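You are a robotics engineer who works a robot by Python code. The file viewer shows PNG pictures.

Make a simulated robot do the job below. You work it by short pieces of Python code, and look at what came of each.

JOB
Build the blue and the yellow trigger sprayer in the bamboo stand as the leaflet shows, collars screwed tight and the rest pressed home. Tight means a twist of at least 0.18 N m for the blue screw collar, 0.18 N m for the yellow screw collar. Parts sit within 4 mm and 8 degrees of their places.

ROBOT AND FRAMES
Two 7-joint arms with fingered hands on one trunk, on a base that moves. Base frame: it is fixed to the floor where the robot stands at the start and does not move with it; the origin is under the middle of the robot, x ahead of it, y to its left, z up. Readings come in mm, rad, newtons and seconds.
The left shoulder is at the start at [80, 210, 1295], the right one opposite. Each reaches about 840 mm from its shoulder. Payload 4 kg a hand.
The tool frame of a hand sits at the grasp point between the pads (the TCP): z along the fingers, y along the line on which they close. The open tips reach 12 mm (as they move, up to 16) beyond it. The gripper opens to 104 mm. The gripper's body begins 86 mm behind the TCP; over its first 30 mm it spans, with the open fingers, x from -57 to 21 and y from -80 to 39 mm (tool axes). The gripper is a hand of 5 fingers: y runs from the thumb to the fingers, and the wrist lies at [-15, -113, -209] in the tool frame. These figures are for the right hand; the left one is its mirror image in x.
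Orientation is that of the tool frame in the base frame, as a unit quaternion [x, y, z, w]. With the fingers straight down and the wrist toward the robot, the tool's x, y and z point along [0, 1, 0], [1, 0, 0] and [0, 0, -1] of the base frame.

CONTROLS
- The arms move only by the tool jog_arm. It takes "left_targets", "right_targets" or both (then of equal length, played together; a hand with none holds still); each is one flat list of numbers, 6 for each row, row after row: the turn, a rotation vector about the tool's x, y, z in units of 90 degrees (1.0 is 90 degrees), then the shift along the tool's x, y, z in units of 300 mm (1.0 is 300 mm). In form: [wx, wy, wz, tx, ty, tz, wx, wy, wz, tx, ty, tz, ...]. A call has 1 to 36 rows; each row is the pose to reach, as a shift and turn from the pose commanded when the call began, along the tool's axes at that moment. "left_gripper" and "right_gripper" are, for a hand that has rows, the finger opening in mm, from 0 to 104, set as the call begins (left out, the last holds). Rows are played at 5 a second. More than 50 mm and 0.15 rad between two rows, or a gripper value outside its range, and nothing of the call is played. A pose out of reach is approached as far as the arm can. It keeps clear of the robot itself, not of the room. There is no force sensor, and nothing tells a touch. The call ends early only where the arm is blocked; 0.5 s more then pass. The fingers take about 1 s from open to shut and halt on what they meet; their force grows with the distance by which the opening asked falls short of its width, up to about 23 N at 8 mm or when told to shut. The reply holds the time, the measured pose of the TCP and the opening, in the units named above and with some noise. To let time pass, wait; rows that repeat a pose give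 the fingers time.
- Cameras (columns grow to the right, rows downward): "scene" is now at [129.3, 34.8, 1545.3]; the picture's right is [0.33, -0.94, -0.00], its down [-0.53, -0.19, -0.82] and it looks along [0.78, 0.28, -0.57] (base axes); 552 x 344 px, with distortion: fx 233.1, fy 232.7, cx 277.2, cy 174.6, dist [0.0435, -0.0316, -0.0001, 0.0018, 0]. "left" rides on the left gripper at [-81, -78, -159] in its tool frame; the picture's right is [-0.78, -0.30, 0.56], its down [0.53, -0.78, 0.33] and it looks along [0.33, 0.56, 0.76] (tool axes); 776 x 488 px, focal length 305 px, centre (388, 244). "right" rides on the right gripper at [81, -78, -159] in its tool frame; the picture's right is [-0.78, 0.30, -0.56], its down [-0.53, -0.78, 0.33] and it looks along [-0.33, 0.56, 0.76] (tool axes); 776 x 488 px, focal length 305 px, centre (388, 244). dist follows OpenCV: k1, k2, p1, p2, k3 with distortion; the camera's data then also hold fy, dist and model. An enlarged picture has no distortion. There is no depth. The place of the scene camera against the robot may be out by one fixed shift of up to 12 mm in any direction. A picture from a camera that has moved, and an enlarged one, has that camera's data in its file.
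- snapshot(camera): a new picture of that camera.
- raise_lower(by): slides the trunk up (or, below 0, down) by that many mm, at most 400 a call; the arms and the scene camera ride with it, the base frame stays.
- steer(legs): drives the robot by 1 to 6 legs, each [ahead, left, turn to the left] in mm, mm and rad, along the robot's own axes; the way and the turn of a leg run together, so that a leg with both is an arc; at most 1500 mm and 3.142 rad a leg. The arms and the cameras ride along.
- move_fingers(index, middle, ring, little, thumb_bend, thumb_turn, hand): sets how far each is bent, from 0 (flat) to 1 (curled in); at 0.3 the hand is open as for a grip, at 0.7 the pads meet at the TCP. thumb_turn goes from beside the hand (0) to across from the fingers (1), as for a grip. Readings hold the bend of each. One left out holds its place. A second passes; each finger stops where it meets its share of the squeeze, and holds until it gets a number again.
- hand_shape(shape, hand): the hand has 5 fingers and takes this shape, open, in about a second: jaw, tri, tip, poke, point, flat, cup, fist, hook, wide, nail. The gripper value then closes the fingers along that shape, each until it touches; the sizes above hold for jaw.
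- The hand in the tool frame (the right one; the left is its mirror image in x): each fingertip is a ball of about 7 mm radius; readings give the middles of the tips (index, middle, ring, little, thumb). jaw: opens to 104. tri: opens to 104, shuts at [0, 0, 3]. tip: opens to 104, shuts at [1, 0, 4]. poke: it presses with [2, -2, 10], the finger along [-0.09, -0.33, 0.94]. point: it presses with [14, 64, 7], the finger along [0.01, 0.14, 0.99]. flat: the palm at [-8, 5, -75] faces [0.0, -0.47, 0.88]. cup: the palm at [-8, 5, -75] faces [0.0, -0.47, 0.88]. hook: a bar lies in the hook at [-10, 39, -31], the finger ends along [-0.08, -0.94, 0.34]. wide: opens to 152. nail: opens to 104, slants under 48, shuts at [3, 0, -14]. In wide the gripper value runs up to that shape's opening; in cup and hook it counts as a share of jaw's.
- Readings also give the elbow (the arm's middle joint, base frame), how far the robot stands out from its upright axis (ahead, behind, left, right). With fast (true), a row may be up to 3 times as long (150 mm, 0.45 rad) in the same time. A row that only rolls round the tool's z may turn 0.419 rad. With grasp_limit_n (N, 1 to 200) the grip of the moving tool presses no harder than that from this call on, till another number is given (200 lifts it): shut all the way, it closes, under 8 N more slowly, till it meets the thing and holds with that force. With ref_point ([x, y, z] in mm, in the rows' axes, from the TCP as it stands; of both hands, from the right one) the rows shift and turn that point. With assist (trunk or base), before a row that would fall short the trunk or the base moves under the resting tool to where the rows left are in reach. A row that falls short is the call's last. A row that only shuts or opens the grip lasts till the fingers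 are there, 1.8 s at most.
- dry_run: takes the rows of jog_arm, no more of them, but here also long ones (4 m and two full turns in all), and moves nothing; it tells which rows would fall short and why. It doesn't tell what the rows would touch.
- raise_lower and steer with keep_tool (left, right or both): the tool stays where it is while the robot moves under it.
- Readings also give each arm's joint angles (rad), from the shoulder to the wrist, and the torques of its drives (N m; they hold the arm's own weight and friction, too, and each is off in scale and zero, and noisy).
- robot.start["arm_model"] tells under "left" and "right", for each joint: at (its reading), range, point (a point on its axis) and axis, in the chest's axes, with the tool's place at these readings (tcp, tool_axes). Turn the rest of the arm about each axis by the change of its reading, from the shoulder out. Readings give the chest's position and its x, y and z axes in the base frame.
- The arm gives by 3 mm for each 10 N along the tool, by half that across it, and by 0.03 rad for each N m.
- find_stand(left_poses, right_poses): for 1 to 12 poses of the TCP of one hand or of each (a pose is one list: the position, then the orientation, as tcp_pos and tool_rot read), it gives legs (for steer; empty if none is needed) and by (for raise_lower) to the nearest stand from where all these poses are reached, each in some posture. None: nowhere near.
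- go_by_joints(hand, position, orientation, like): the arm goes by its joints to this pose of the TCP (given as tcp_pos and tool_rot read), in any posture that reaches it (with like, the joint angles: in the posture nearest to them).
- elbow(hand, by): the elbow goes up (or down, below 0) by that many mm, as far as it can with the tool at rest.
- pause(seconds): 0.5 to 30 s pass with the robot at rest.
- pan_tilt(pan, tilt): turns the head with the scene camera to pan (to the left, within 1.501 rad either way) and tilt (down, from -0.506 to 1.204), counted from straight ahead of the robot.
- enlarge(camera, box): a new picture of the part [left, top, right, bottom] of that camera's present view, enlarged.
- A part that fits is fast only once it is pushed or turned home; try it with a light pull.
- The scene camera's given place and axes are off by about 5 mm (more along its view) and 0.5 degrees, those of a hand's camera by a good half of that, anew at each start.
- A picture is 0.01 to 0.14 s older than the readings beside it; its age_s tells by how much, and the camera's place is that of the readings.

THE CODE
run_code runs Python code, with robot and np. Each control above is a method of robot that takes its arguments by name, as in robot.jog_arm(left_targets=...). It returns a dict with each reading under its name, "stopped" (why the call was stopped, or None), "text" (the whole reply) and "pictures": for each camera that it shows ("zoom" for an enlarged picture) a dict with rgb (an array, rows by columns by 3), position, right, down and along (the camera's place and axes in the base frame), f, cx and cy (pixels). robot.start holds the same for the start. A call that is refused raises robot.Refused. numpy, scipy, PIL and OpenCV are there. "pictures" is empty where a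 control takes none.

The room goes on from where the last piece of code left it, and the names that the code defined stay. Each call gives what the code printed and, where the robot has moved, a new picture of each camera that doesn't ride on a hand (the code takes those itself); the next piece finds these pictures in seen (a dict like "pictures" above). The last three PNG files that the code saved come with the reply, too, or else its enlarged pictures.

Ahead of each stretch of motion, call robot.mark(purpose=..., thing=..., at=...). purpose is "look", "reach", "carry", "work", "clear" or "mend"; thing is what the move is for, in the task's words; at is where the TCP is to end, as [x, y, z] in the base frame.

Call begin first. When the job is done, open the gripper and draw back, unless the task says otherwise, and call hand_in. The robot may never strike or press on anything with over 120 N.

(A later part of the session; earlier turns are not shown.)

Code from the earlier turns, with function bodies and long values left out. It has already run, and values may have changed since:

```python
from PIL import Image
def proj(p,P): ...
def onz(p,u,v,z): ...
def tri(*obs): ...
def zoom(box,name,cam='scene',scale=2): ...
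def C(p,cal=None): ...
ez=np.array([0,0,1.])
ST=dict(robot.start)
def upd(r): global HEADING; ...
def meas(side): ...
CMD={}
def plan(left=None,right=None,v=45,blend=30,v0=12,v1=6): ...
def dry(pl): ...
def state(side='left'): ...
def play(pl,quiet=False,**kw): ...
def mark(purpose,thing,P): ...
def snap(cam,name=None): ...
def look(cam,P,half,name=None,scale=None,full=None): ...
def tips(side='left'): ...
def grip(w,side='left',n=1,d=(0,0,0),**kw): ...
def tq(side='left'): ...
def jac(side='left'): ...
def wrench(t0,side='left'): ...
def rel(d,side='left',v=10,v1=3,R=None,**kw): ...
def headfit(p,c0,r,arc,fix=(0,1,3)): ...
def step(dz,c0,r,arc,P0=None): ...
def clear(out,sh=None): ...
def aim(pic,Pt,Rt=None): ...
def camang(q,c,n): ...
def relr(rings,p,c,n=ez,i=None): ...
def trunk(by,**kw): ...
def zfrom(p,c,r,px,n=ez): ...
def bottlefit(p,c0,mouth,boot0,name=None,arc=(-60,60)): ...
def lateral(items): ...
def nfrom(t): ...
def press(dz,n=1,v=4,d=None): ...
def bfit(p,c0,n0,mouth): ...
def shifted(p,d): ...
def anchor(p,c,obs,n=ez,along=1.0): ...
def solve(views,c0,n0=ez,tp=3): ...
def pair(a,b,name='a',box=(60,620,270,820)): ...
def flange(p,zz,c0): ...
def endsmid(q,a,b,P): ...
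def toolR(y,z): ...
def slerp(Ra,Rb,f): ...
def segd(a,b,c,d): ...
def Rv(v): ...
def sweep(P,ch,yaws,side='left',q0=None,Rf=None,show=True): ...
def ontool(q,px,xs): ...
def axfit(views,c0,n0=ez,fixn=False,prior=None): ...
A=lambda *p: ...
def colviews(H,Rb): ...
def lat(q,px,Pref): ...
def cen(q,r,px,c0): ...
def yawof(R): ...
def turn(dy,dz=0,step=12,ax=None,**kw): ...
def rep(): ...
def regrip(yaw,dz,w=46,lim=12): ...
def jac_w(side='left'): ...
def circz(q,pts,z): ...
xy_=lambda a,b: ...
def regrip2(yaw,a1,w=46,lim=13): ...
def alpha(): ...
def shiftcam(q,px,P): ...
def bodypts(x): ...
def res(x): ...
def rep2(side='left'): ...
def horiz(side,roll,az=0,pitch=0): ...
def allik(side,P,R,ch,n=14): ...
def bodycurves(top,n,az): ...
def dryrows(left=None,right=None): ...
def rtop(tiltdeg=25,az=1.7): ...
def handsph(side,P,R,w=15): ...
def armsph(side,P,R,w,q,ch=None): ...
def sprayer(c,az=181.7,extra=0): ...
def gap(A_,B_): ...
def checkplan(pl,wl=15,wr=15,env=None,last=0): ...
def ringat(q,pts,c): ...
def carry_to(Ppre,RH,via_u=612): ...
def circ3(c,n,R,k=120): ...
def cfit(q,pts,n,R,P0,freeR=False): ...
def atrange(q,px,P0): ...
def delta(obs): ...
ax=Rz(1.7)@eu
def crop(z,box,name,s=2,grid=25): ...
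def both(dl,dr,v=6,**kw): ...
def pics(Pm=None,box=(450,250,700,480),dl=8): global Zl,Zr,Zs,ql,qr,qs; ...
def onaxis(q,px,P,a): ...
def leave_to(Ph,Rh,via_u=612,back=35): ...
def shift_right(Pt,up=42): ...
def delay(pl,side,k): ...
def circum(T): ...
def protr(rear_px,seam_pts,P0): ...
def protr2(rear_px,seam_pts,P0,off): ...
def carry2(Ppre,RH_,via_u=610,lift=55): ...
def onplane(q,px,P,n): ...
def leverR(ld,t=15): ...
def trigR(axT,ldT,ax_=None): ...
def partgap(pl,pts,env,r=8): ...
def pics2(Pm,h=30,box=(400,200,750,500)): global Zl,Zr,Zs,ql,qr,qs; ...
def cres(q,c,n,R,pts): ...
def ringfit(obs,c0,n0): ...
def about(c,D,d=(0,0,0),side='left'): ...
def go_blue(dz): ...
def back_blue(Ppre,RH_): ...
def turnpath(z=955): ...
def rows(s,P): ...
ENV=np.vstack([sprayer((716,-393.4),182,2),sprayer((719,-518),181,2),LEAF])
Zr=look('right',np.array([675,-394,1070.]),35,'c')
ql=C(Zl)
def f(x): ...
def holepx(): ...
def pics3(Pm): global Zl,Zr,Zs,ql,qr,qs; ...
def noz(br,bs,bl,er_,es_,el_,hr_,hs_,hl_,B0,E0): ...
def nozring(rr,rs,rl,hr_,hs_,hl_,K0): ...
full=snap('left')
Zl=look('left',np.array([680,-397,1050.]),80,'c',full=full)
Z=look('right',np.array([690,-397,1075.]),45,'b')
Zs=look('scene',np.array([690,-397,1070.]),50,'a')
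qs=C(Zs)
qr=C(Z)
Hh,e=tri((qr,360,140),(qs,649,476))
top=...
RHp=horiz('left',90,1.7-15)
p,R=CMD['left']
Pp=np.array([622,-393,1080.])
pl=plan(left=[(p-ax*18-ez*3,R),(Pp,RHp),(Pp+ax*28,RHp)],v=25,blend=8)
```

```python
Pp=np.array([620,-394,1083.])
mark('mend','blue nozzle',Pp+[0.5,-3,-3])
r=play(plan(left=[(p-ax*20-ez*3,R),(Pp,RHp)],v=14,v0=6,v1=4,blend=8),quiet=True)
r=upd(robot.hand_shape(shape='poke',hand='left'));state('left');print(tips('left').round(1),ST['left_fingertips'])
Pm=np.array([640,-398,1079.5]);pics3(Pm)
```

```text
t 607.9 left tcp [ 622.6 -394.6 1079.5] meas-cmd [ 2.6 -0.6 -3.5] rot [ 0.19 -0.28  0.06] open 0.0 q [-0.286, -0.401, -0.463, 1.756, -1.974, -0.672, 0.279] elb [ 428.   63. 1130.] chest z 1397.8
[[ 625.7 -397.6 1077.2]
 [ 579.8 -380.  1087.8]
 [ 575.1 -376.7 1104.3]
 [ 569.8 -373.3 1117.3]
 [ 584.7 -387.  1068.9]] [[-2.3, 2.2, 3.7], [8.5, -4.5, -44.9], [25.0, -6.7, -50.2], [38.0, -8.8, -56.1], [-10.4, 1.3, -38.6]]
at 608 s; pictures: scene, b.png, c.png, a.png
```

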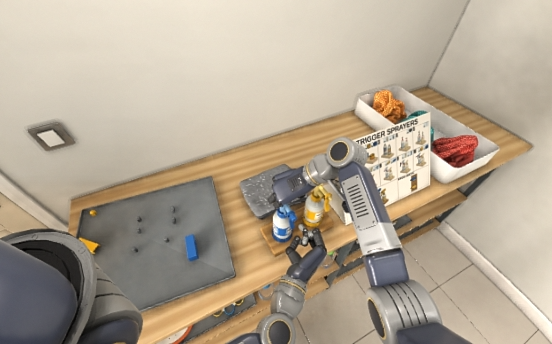

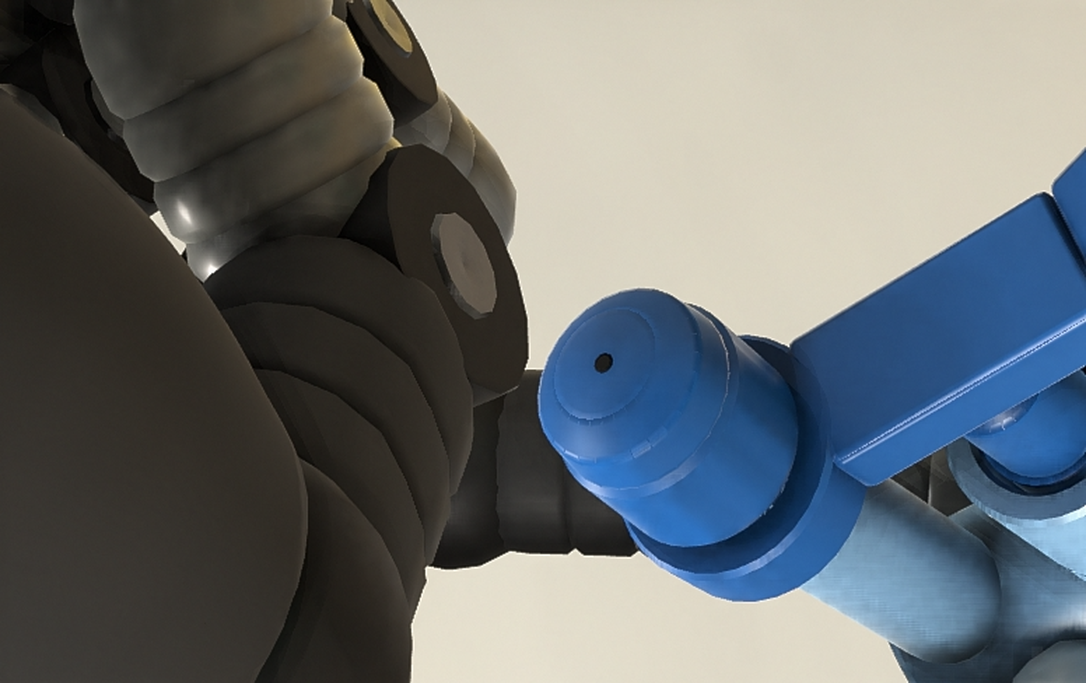

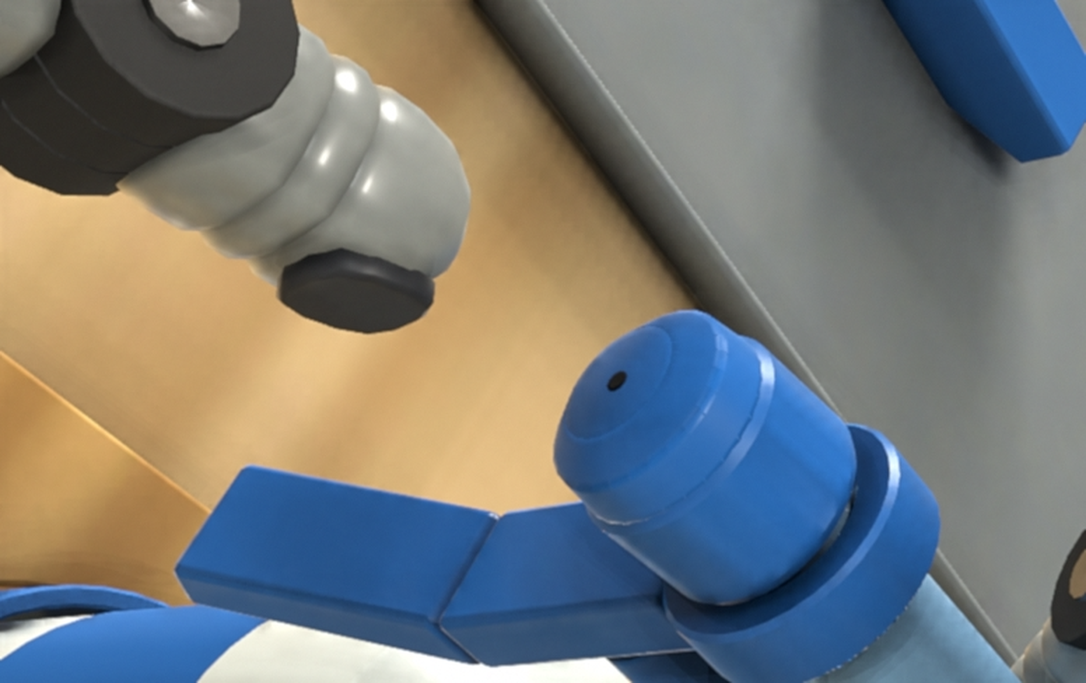

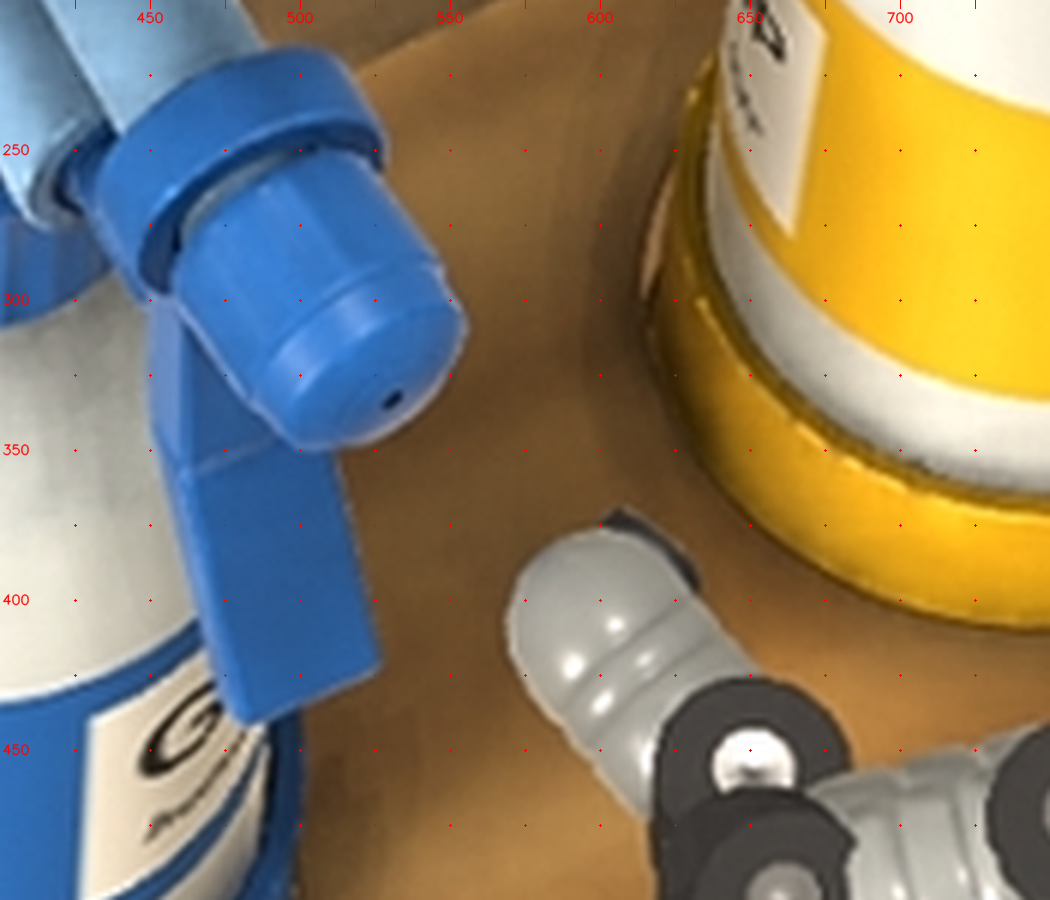

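```python
Hh,e=tri((qr,617,381),(qs,531,333));print(Hh.round(1),e)
F_,e=tri((qr,378,195),(qs,601,408));print(F_.round(1),e,'ball r px',7*qr['f']/((F_-qr['position'])@qr['along']),7*qs['f']/((F_-qs['position'])@qs['along']))
print(delta([(qr,atrange(qr,(378,195),F_),atrange(qr,(617,381),Hh),1),(qs,atrange(qs,(601,408),F_),atrange(qs,(531,333),Hh),1)]))
T=tips('left')[0];print('proj tip in left',proj(ql,T),'hole left',atrange(ql,(603,363),Hh).round(1),'tip proj r/s',proj(qr,T),proj(qs,T))
nozring([(938,515),(925,575),(880,635),(825,678)],[(441,245),(465,225),(488,216),(505,217)],[(866,490),(845,550),(800,588),(750,601)],(617,381),(531,333),(603,363),Hh+ax*24)
```

```text
[ 646.3 -395.4 1078.7] [0.5, 0.5]
[ 623.5 -399.6 1079.9] [1.1, 1.1] ball r px 113.32418654166321 32.36318336513531
(array([22.89,  4.34, -1.46]), array([[ 0.47, -0.07,  0.25],
       [-0.47,  0.07, -0.25]]))
proj tip in left [424.23 237.9 ] hole left [ 647.7 -395.2 1076.1] tip proj r/s [375.3  193.05] [584.86 405.39]
[ 670.9 -394.5 1079.3] 1.4
[ 671.  -393.6 1078.8] 0.4
[ 672.  -393.7 1076.2] 2.9
hole->ring back (array([24.81,  1.39,  0.1 ]), array([[ 0.22,  0.09,  0.25],
       [-0.37, -0.25, -0.12],
       [ 0.15,  0.16, -0.14]]))
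at 608 s; pictures: none, as the robot has not moved
```

```python
T0=tq('left');TR0=tq('right')
p,R=CMD['left'];p2,R2=CMD['right'];cor=np.array([0,2.5,-1.2])
mark('work','blue nozzle',meas('left')[0]+cor+ax*17)
r=play(plan(left=[(p+cor+ax*8,R),(p+cor+ax*22,R)],right=[(p2-ax*1.5,R2)],v=7,v0=4,v1=2,blend=3),quiet=True)
rep2('left');rep2('right');print(tips('left')[0].round(1));Pm=np.array([652,-396,1079.5]);pics3(Pm)
```

```text
tcp [ 639.8 -393.8 1079.4] m-c [-2.2 -2.9 -2.4] F [ 6.5 -1.   0.3] open 0.0
tcp [ 721.2 -395.4 1078.7] m-c [1.2 0.4 1.2] F [-4.  -0.8 -0.3] open 10.2
[ 642.7 -398.6 1077.9]
at 609 s; pictures: scene, b.png, c.png, a.png
```

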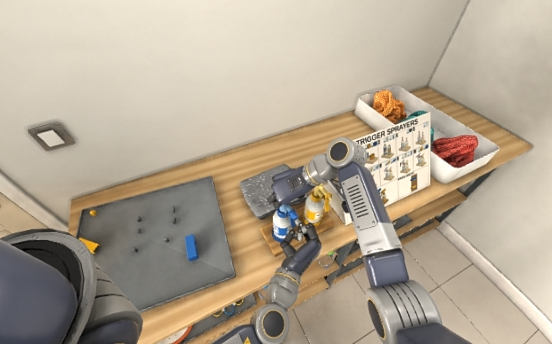

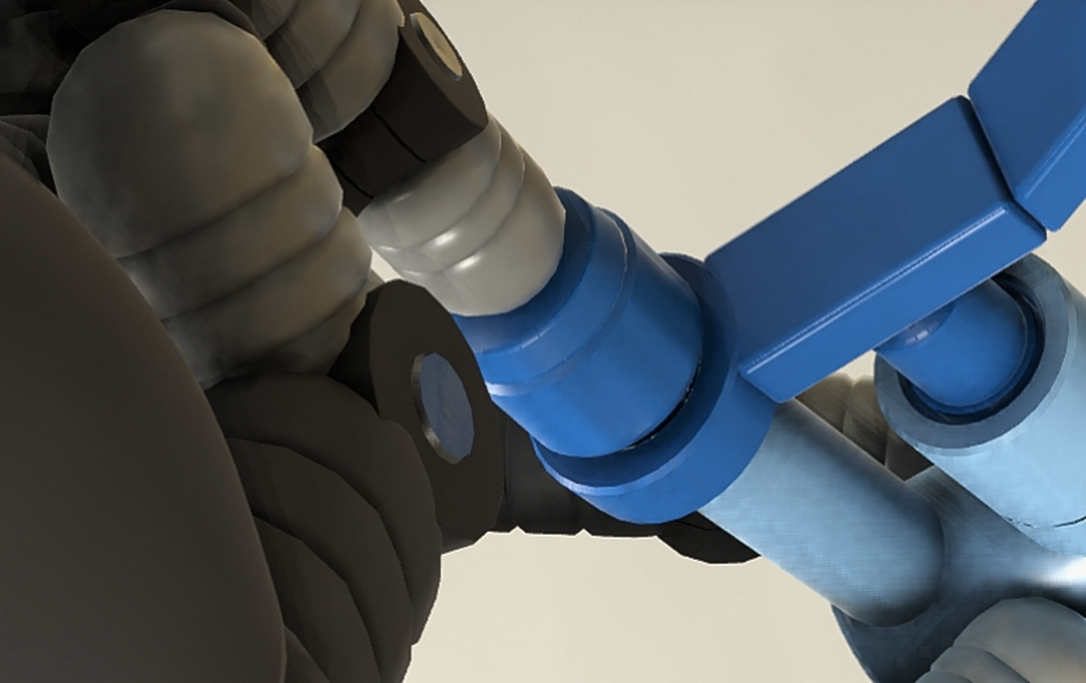

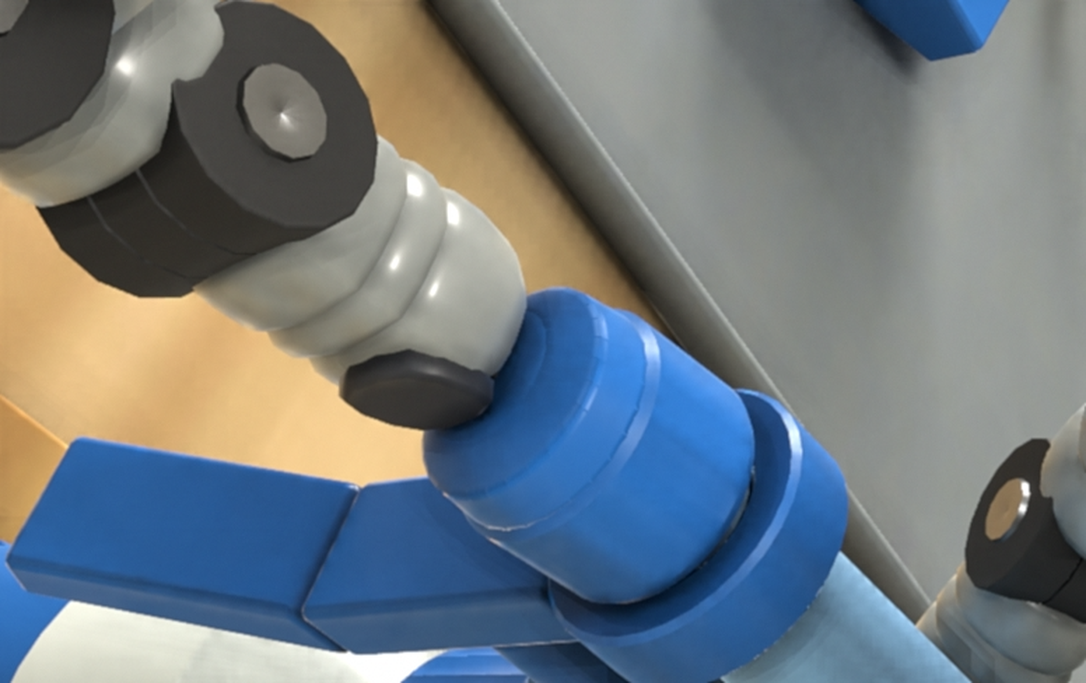

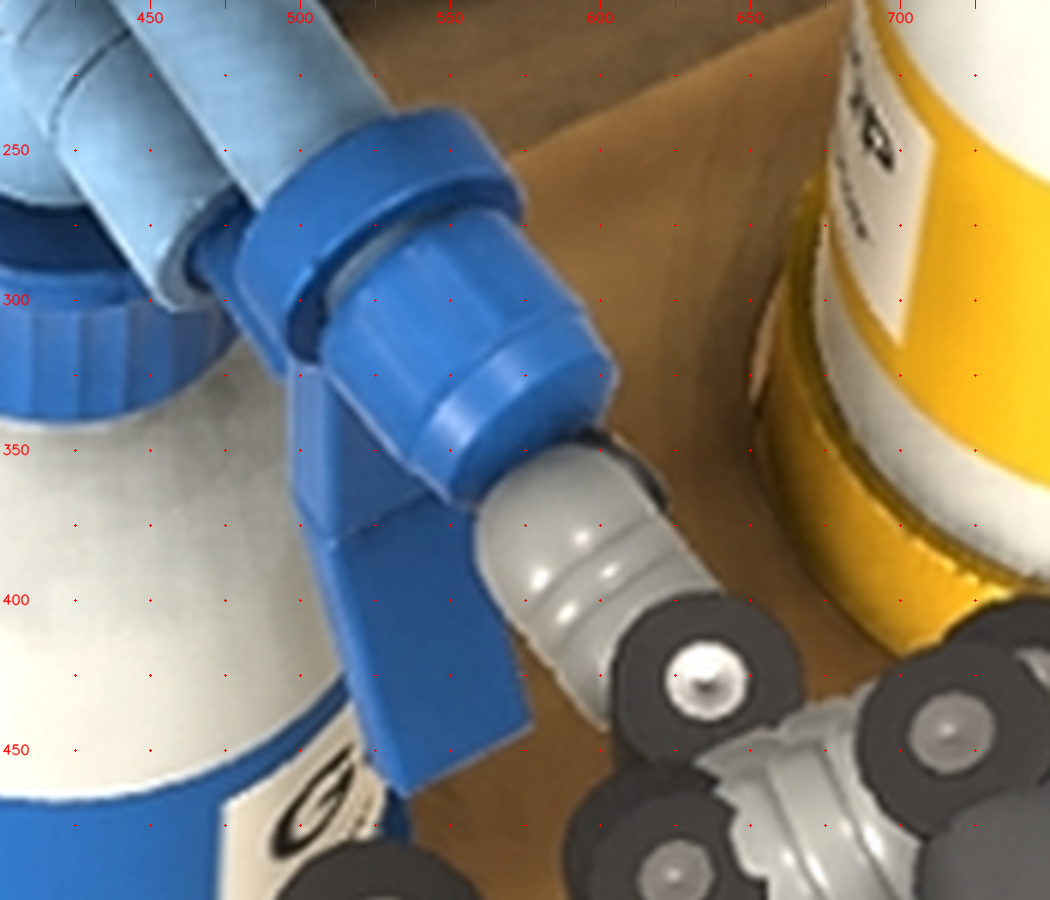

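```python
r=both(ax*6.5+[0,3.5,0],-ax*4,v=4)
rep2('left');rep2('right');print(tips('left')[0].round(1),tips('right').round(1)[[0,1,4]]);pics3(Pm)
```

```text
tcp [ 640.5 -391.  1078.1] m-c [-8.  -3.8 -3.7] F [16.1  1.7 -0.5] open 0.0
tcp [ 719.3 -394.7 1079.5] m-c [3.3 1.3 2. ] F [-10.   -2.2  -2.2] open 9.2
[ 642.9 -392.6 1076. ] [[ 715.  -380.2 1073.2]
 [ 729.1 -384.4 1079.7]
 [ 722.  -408.4 1077.5]]
at 610 s; pictures: scene, b.png, c.png, a.png
```

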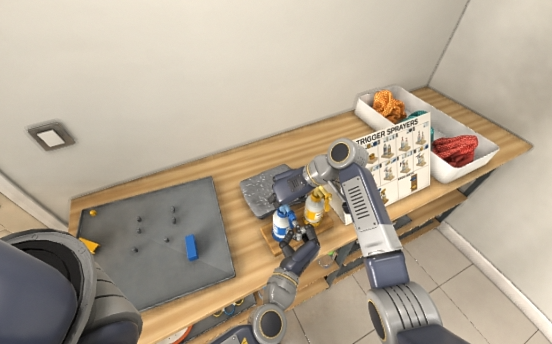

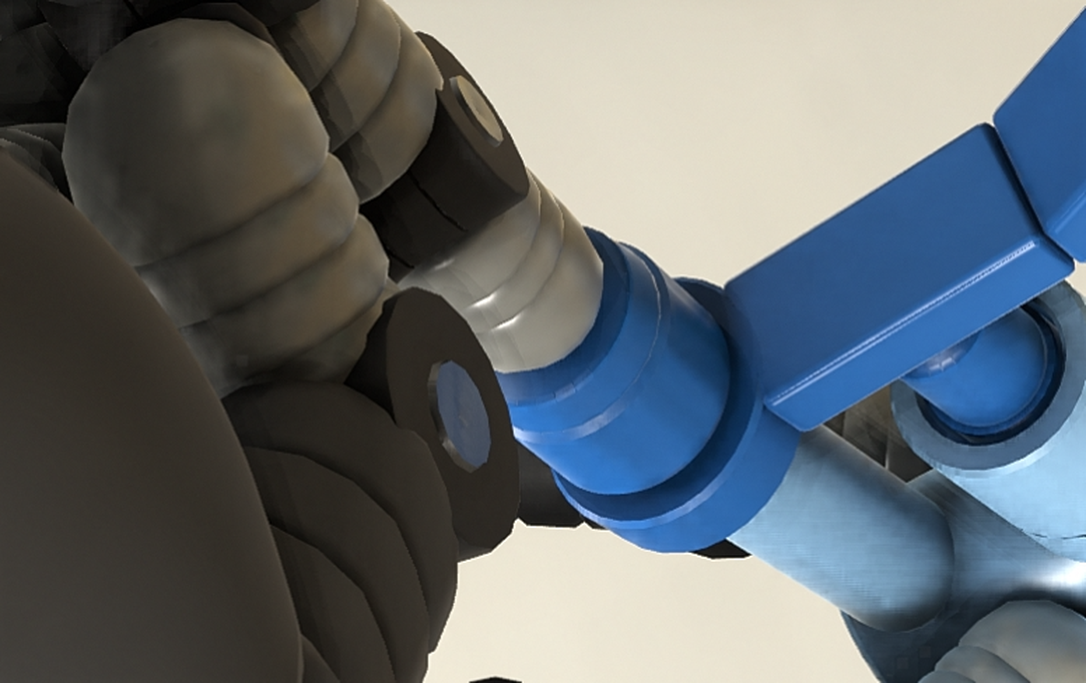

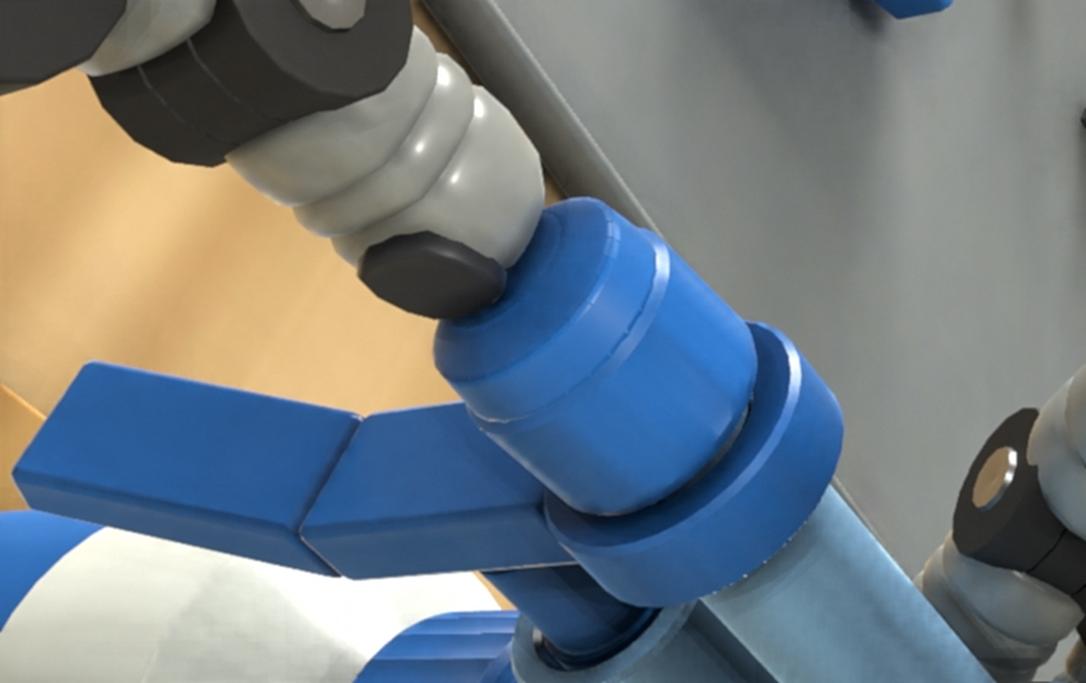

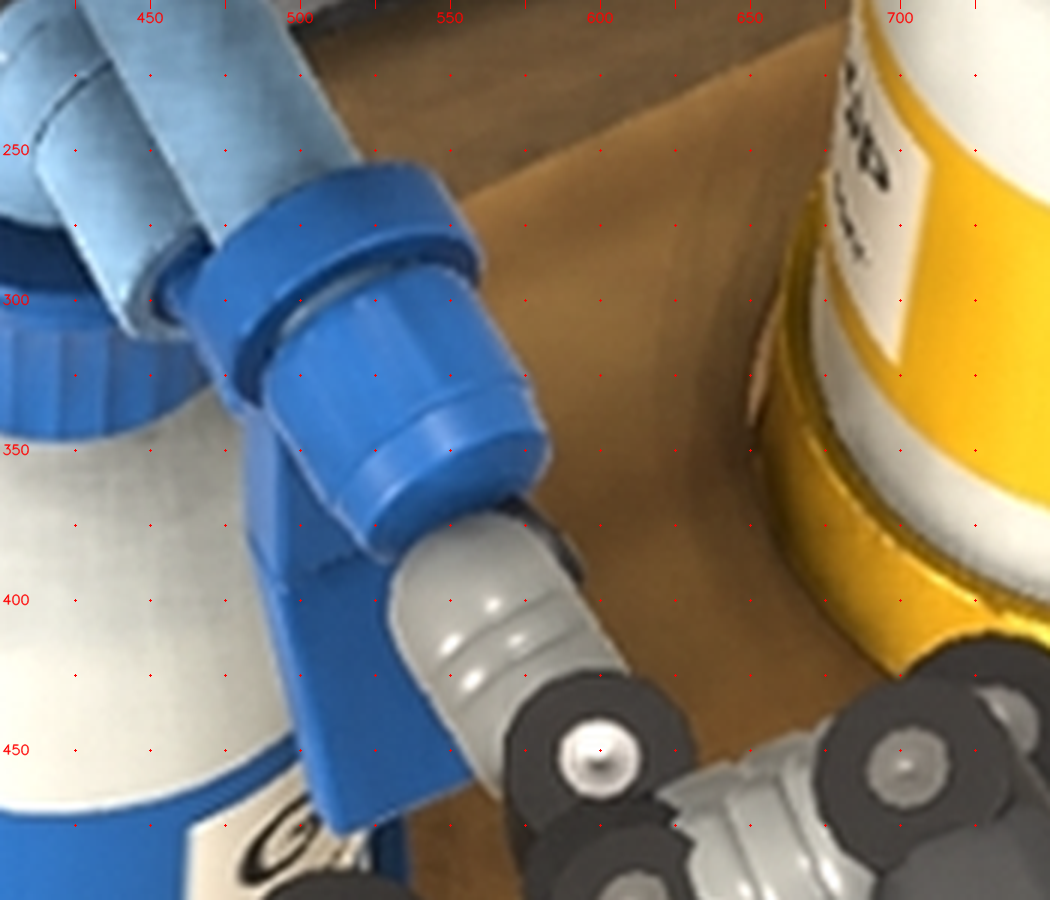

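```python
Zr16=Zr;Zl16=Zl;Zs16=Zs
import glob,os
print([ (f,os.path.getsize(f)) for f in sorted(glob.glob('*.png'))][:60])
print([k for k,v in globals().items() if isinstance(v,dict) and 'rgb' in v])
full=snap('scene');z=zoom([340,115,440,215],'a','scene',2)
```

```text
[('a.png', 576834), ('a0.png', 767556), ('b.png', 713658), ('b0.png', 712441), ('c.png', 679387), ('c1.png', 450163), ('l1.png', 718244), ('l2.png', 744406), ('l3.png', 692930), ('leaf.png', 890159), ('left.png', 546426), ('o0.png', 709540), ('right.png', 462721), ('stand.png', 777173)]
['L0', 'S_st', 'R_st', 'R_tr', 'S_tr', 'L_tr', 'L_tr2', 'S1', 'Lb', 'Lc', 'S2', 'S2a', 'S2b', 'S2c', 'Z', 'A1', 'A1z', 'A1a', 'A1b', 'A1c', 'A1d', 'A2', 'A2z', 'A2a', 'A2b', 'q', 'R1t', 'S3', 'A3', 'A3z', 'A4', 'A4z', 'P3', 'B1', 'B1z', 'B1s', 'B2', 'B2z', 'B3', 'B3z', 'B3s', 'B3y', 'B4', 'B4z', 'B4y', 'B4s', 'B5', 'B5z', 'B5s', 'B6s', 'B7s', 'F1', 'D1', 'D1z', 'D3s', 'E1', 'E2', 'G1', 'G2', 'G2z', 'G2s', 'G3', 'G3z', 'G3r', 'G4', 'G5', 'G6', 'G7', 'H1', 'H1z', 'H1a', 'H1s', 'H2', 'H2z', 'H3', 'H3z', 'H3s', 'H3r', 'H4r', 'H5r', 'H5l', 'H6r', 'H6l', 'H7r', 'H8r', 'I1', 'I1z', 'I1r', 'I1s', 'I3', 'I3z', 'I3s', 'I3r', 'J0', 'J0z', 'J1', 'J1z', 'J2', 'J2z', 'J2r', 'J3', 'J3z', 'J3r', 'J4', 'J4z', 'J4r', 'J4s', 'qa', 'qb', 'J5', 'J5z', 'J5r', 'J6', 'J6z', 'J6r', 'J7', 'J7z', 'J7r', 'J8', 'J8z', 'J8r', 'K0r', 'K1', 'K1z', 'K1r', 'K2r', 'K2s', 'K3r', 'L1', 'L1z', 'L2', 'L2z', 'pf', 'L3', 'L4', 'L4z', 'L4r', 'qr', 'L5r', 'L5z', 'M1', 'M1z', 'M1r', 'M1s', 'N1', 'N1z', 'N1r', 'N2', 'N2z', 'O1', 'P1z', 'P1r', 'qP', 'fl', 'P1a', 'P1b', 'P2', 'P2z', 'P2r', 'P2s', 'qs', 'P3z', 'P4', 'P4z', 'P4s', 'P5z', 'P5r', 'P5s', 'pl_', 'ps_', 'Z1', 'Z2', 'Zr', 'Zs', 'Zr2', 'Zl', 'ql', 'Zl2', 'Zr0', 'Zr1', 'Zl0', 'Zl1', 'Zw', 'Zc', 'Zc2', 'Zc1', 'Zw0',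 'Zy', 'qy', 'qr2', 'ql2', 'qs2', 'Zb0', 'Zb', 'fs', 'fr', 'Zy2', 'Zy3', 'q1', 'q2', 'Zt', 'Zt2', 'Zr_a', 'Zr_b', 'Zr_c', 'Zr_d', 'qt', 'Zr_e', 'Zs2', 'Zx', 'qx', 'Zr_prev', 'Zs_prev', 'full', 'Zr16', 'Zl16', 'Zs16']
at 610 s; pictures: a.png
```

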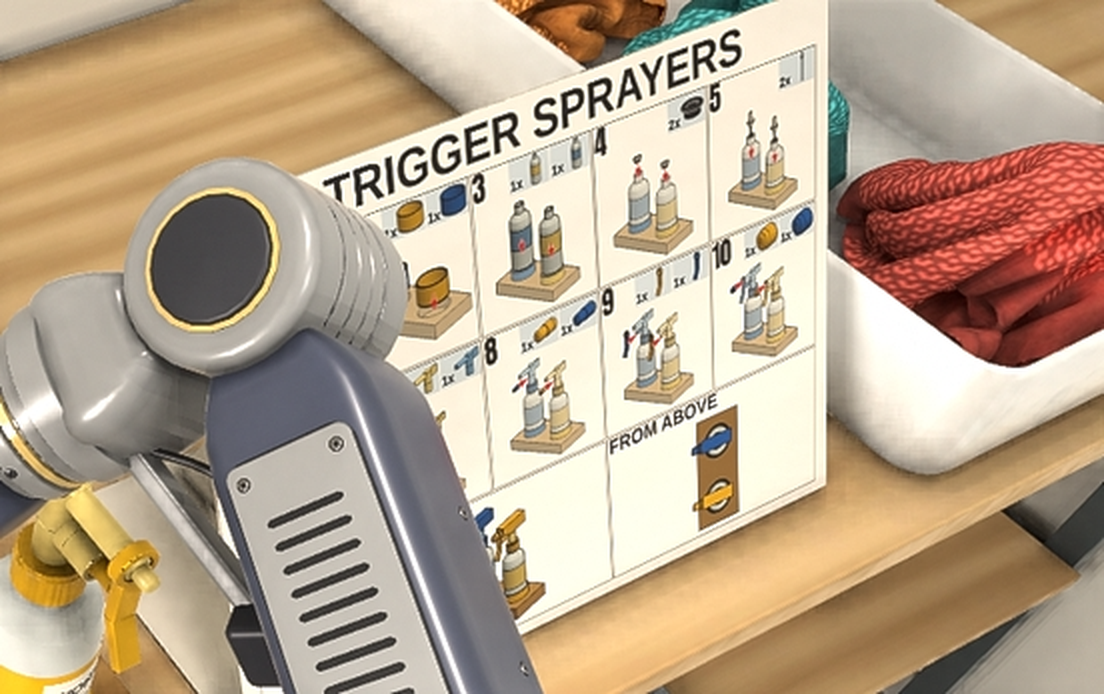

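View /tmp/leaf.png

```text
The path /tmp/leaf.png does not exist. Please provide a valid path.
```

```python
print(os.getcwd())
for a,b in (('l1.png','a.png'),('l2.png','b.png'),('l3.png','c.png')): Image.open(a).save(b)
```

```text
/workdir/runs/start0
at 610 s; pictures: a.png, b.png, c.png
```

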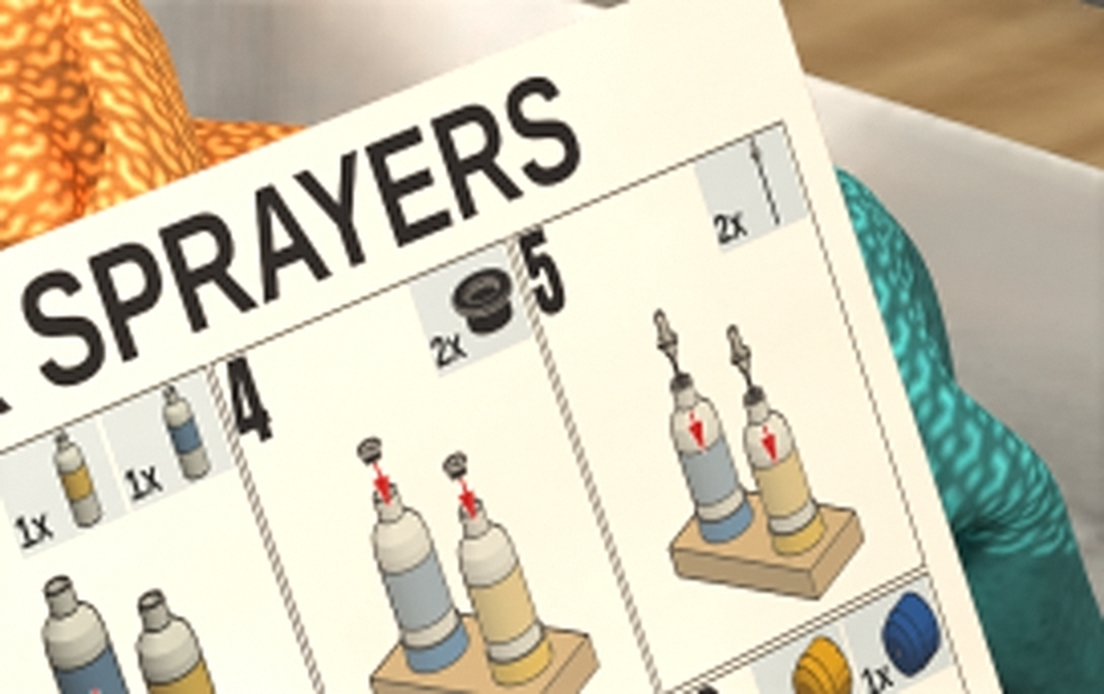

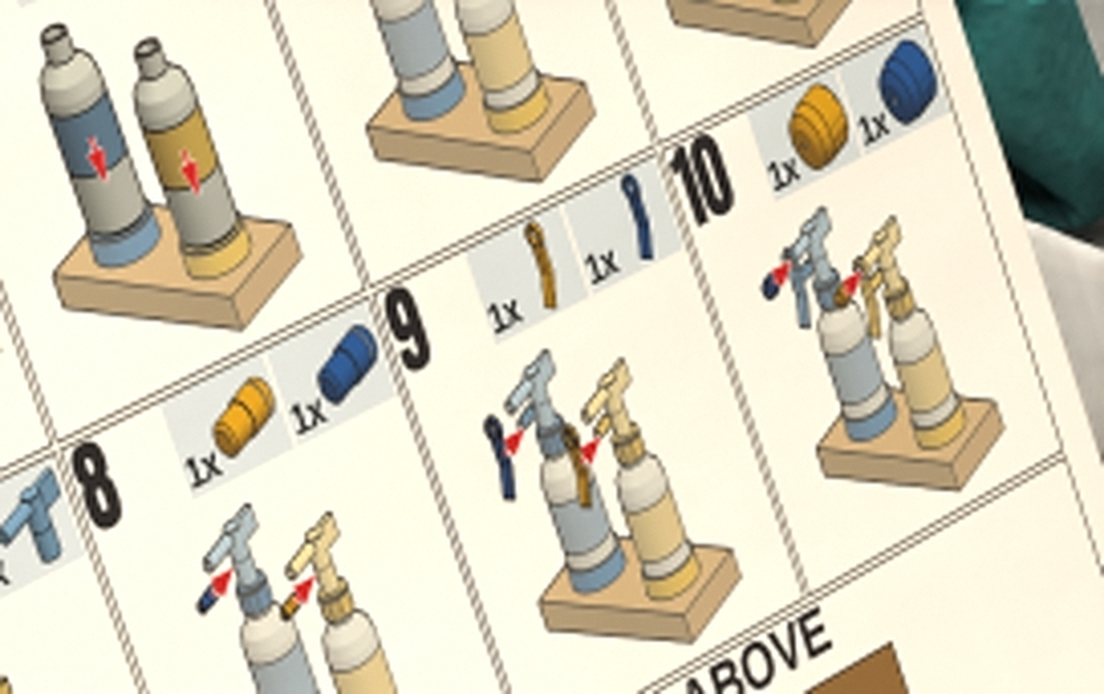

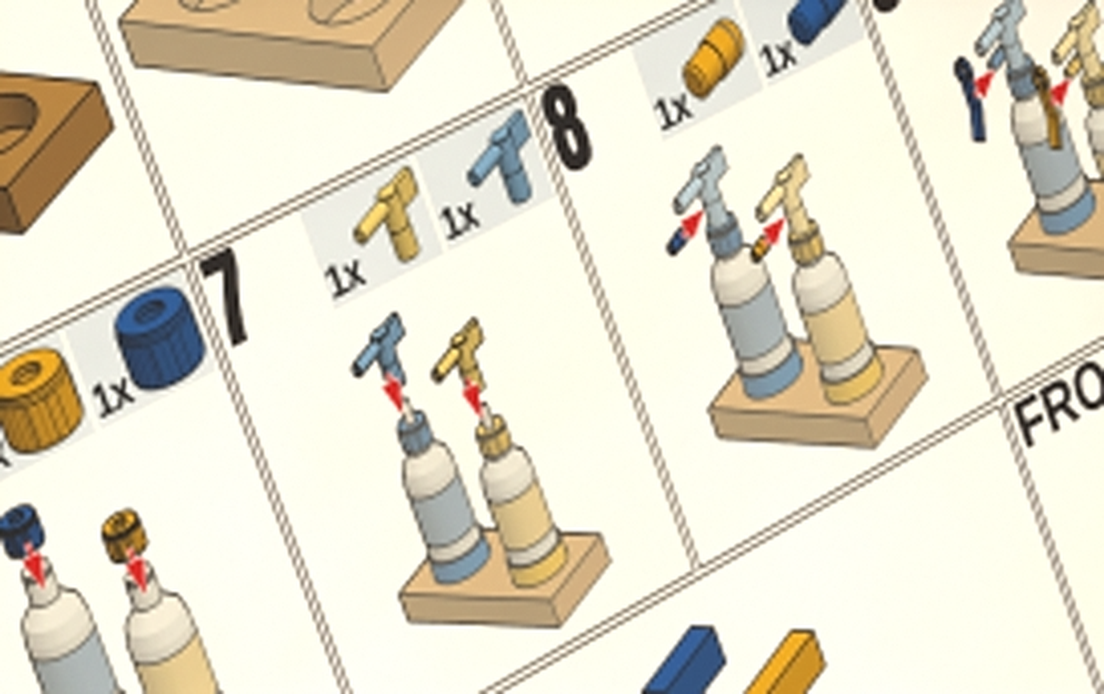

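```python
r=both(ax*5+[0,-1.0,1.2],-ax*4,v=3)
rep2('left');rep2('right');print(tips('left')[0].round(1),tips('right').round(1)[[0,1,4]]);pics3(Pm)
```

```text
tcp [ 641.1 -392.8 1080. ] m-c [-12.4  -4.8  -3. ] F [24.3  0.4 -1. ] open 0.0
tcp [ 719.1 -395.9 1080.2] m-c [7.1 0.2 2.7] F [-15.7  -2.3  -0.6] open 9.2
[ 643.4 -392.  1076.5] [[ 713.4 -382.2 1073. ]
 [ 730.1 -386.1 1080.8]
 [ 723.3 -410.1 1078.7]]
at 611 s; pictures: scene, b.png, c.png, a.png
```

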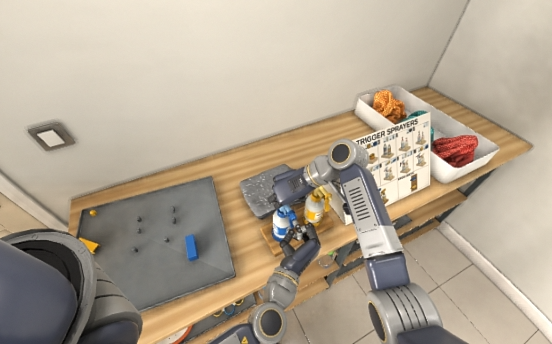

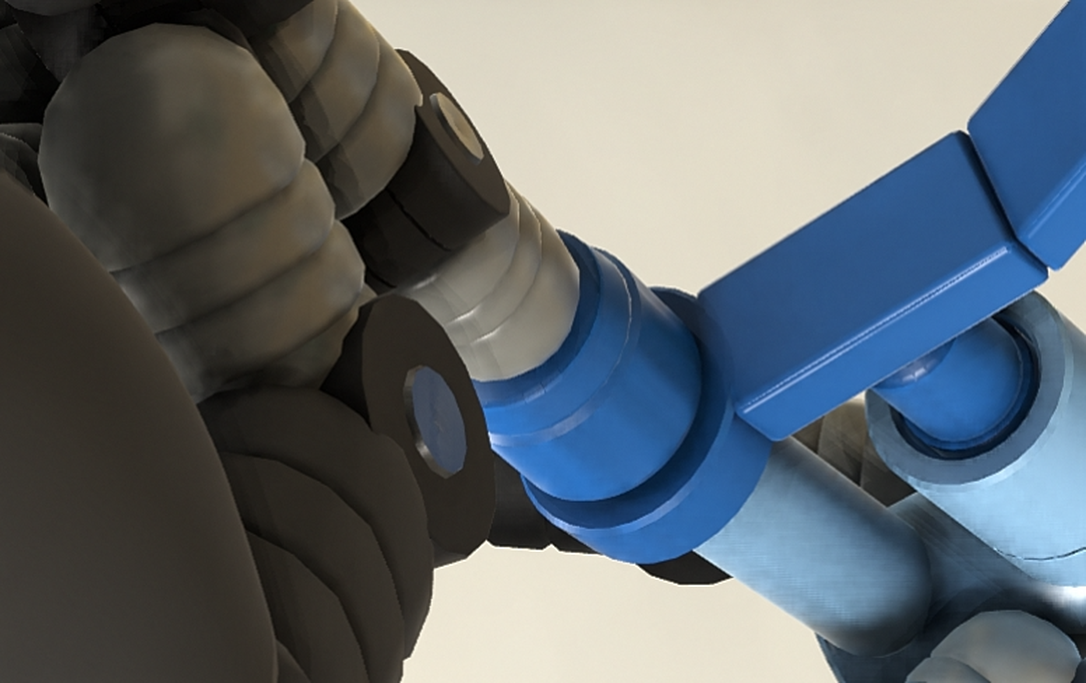

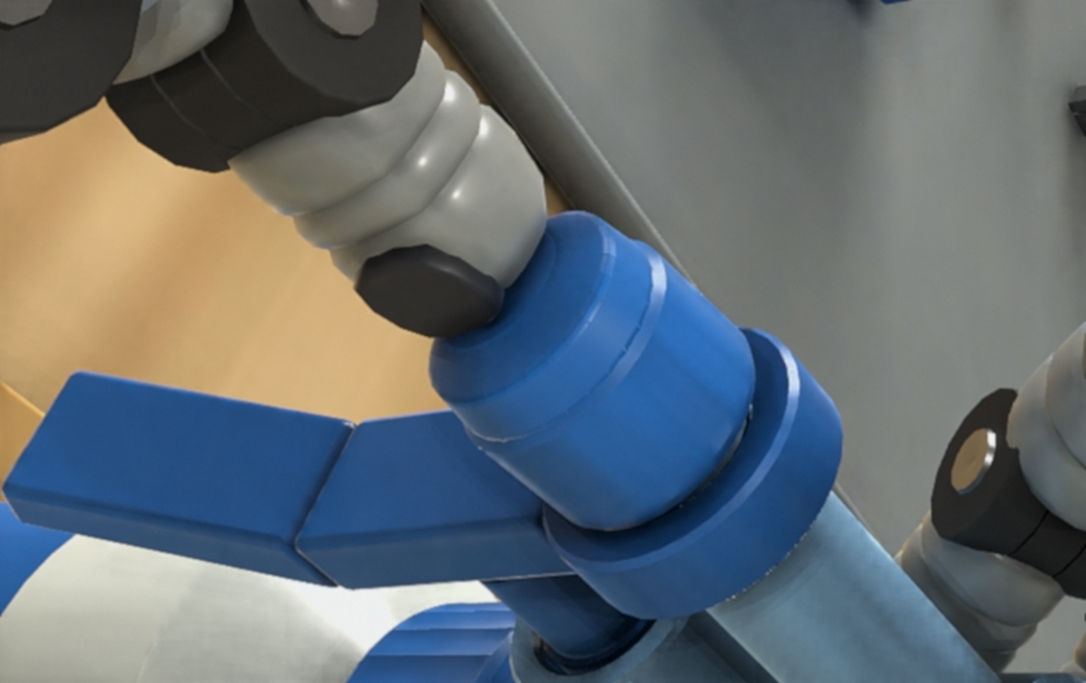

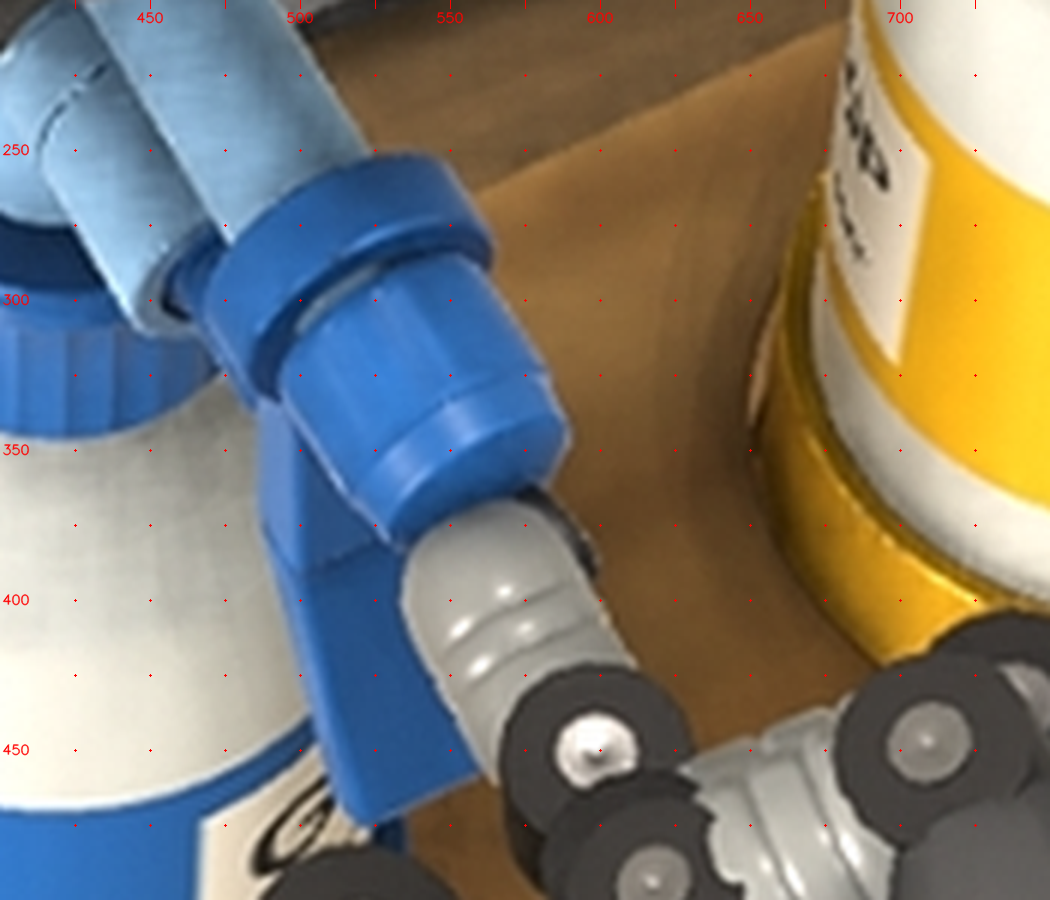

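```python
Zr24=Zr;Zl24=Zl;Zs24=Zs
p,R=CMD['left'];p2,R2=CMD['right'];print(p,p2)
mark('work','blue nozzle',[624,-395,1080])
RH0=horiz('left',90,0.5)
r=both(-ax*12+[0,-2,0],ax*8.5,v=6)
r=play(plan(left=[(p-ax*22+[0,-2,0],R),(np.array([622,-392,1083.]),RH0)],v=14,v0=6,v1=4,blend=6),quiet=True)
r=upd(robot.hand_shape(shape='tri',hand='left'))
rep2('left');rep2('right')
Pm=np.array([655,-396,1079.5]);pics3(Pm)
```

```text
[ 653.49 -388.01 1083.  ] [ 712.   -396.08 1077.5 ]
tcp [ 622.5 -395.3 1080.7] m-c [ 0.5 -3.3 -2.3] F [ 1.5 -2.3  1. ] open 98.6
tcp [ 720.8 -396.2 1078.5] m-c [ 0.3 -0.4  1. ] F [-0.4 -0.6  1. ] open 8.9
at 616 s; pictures: scene, b.png, c.png, a.png
```

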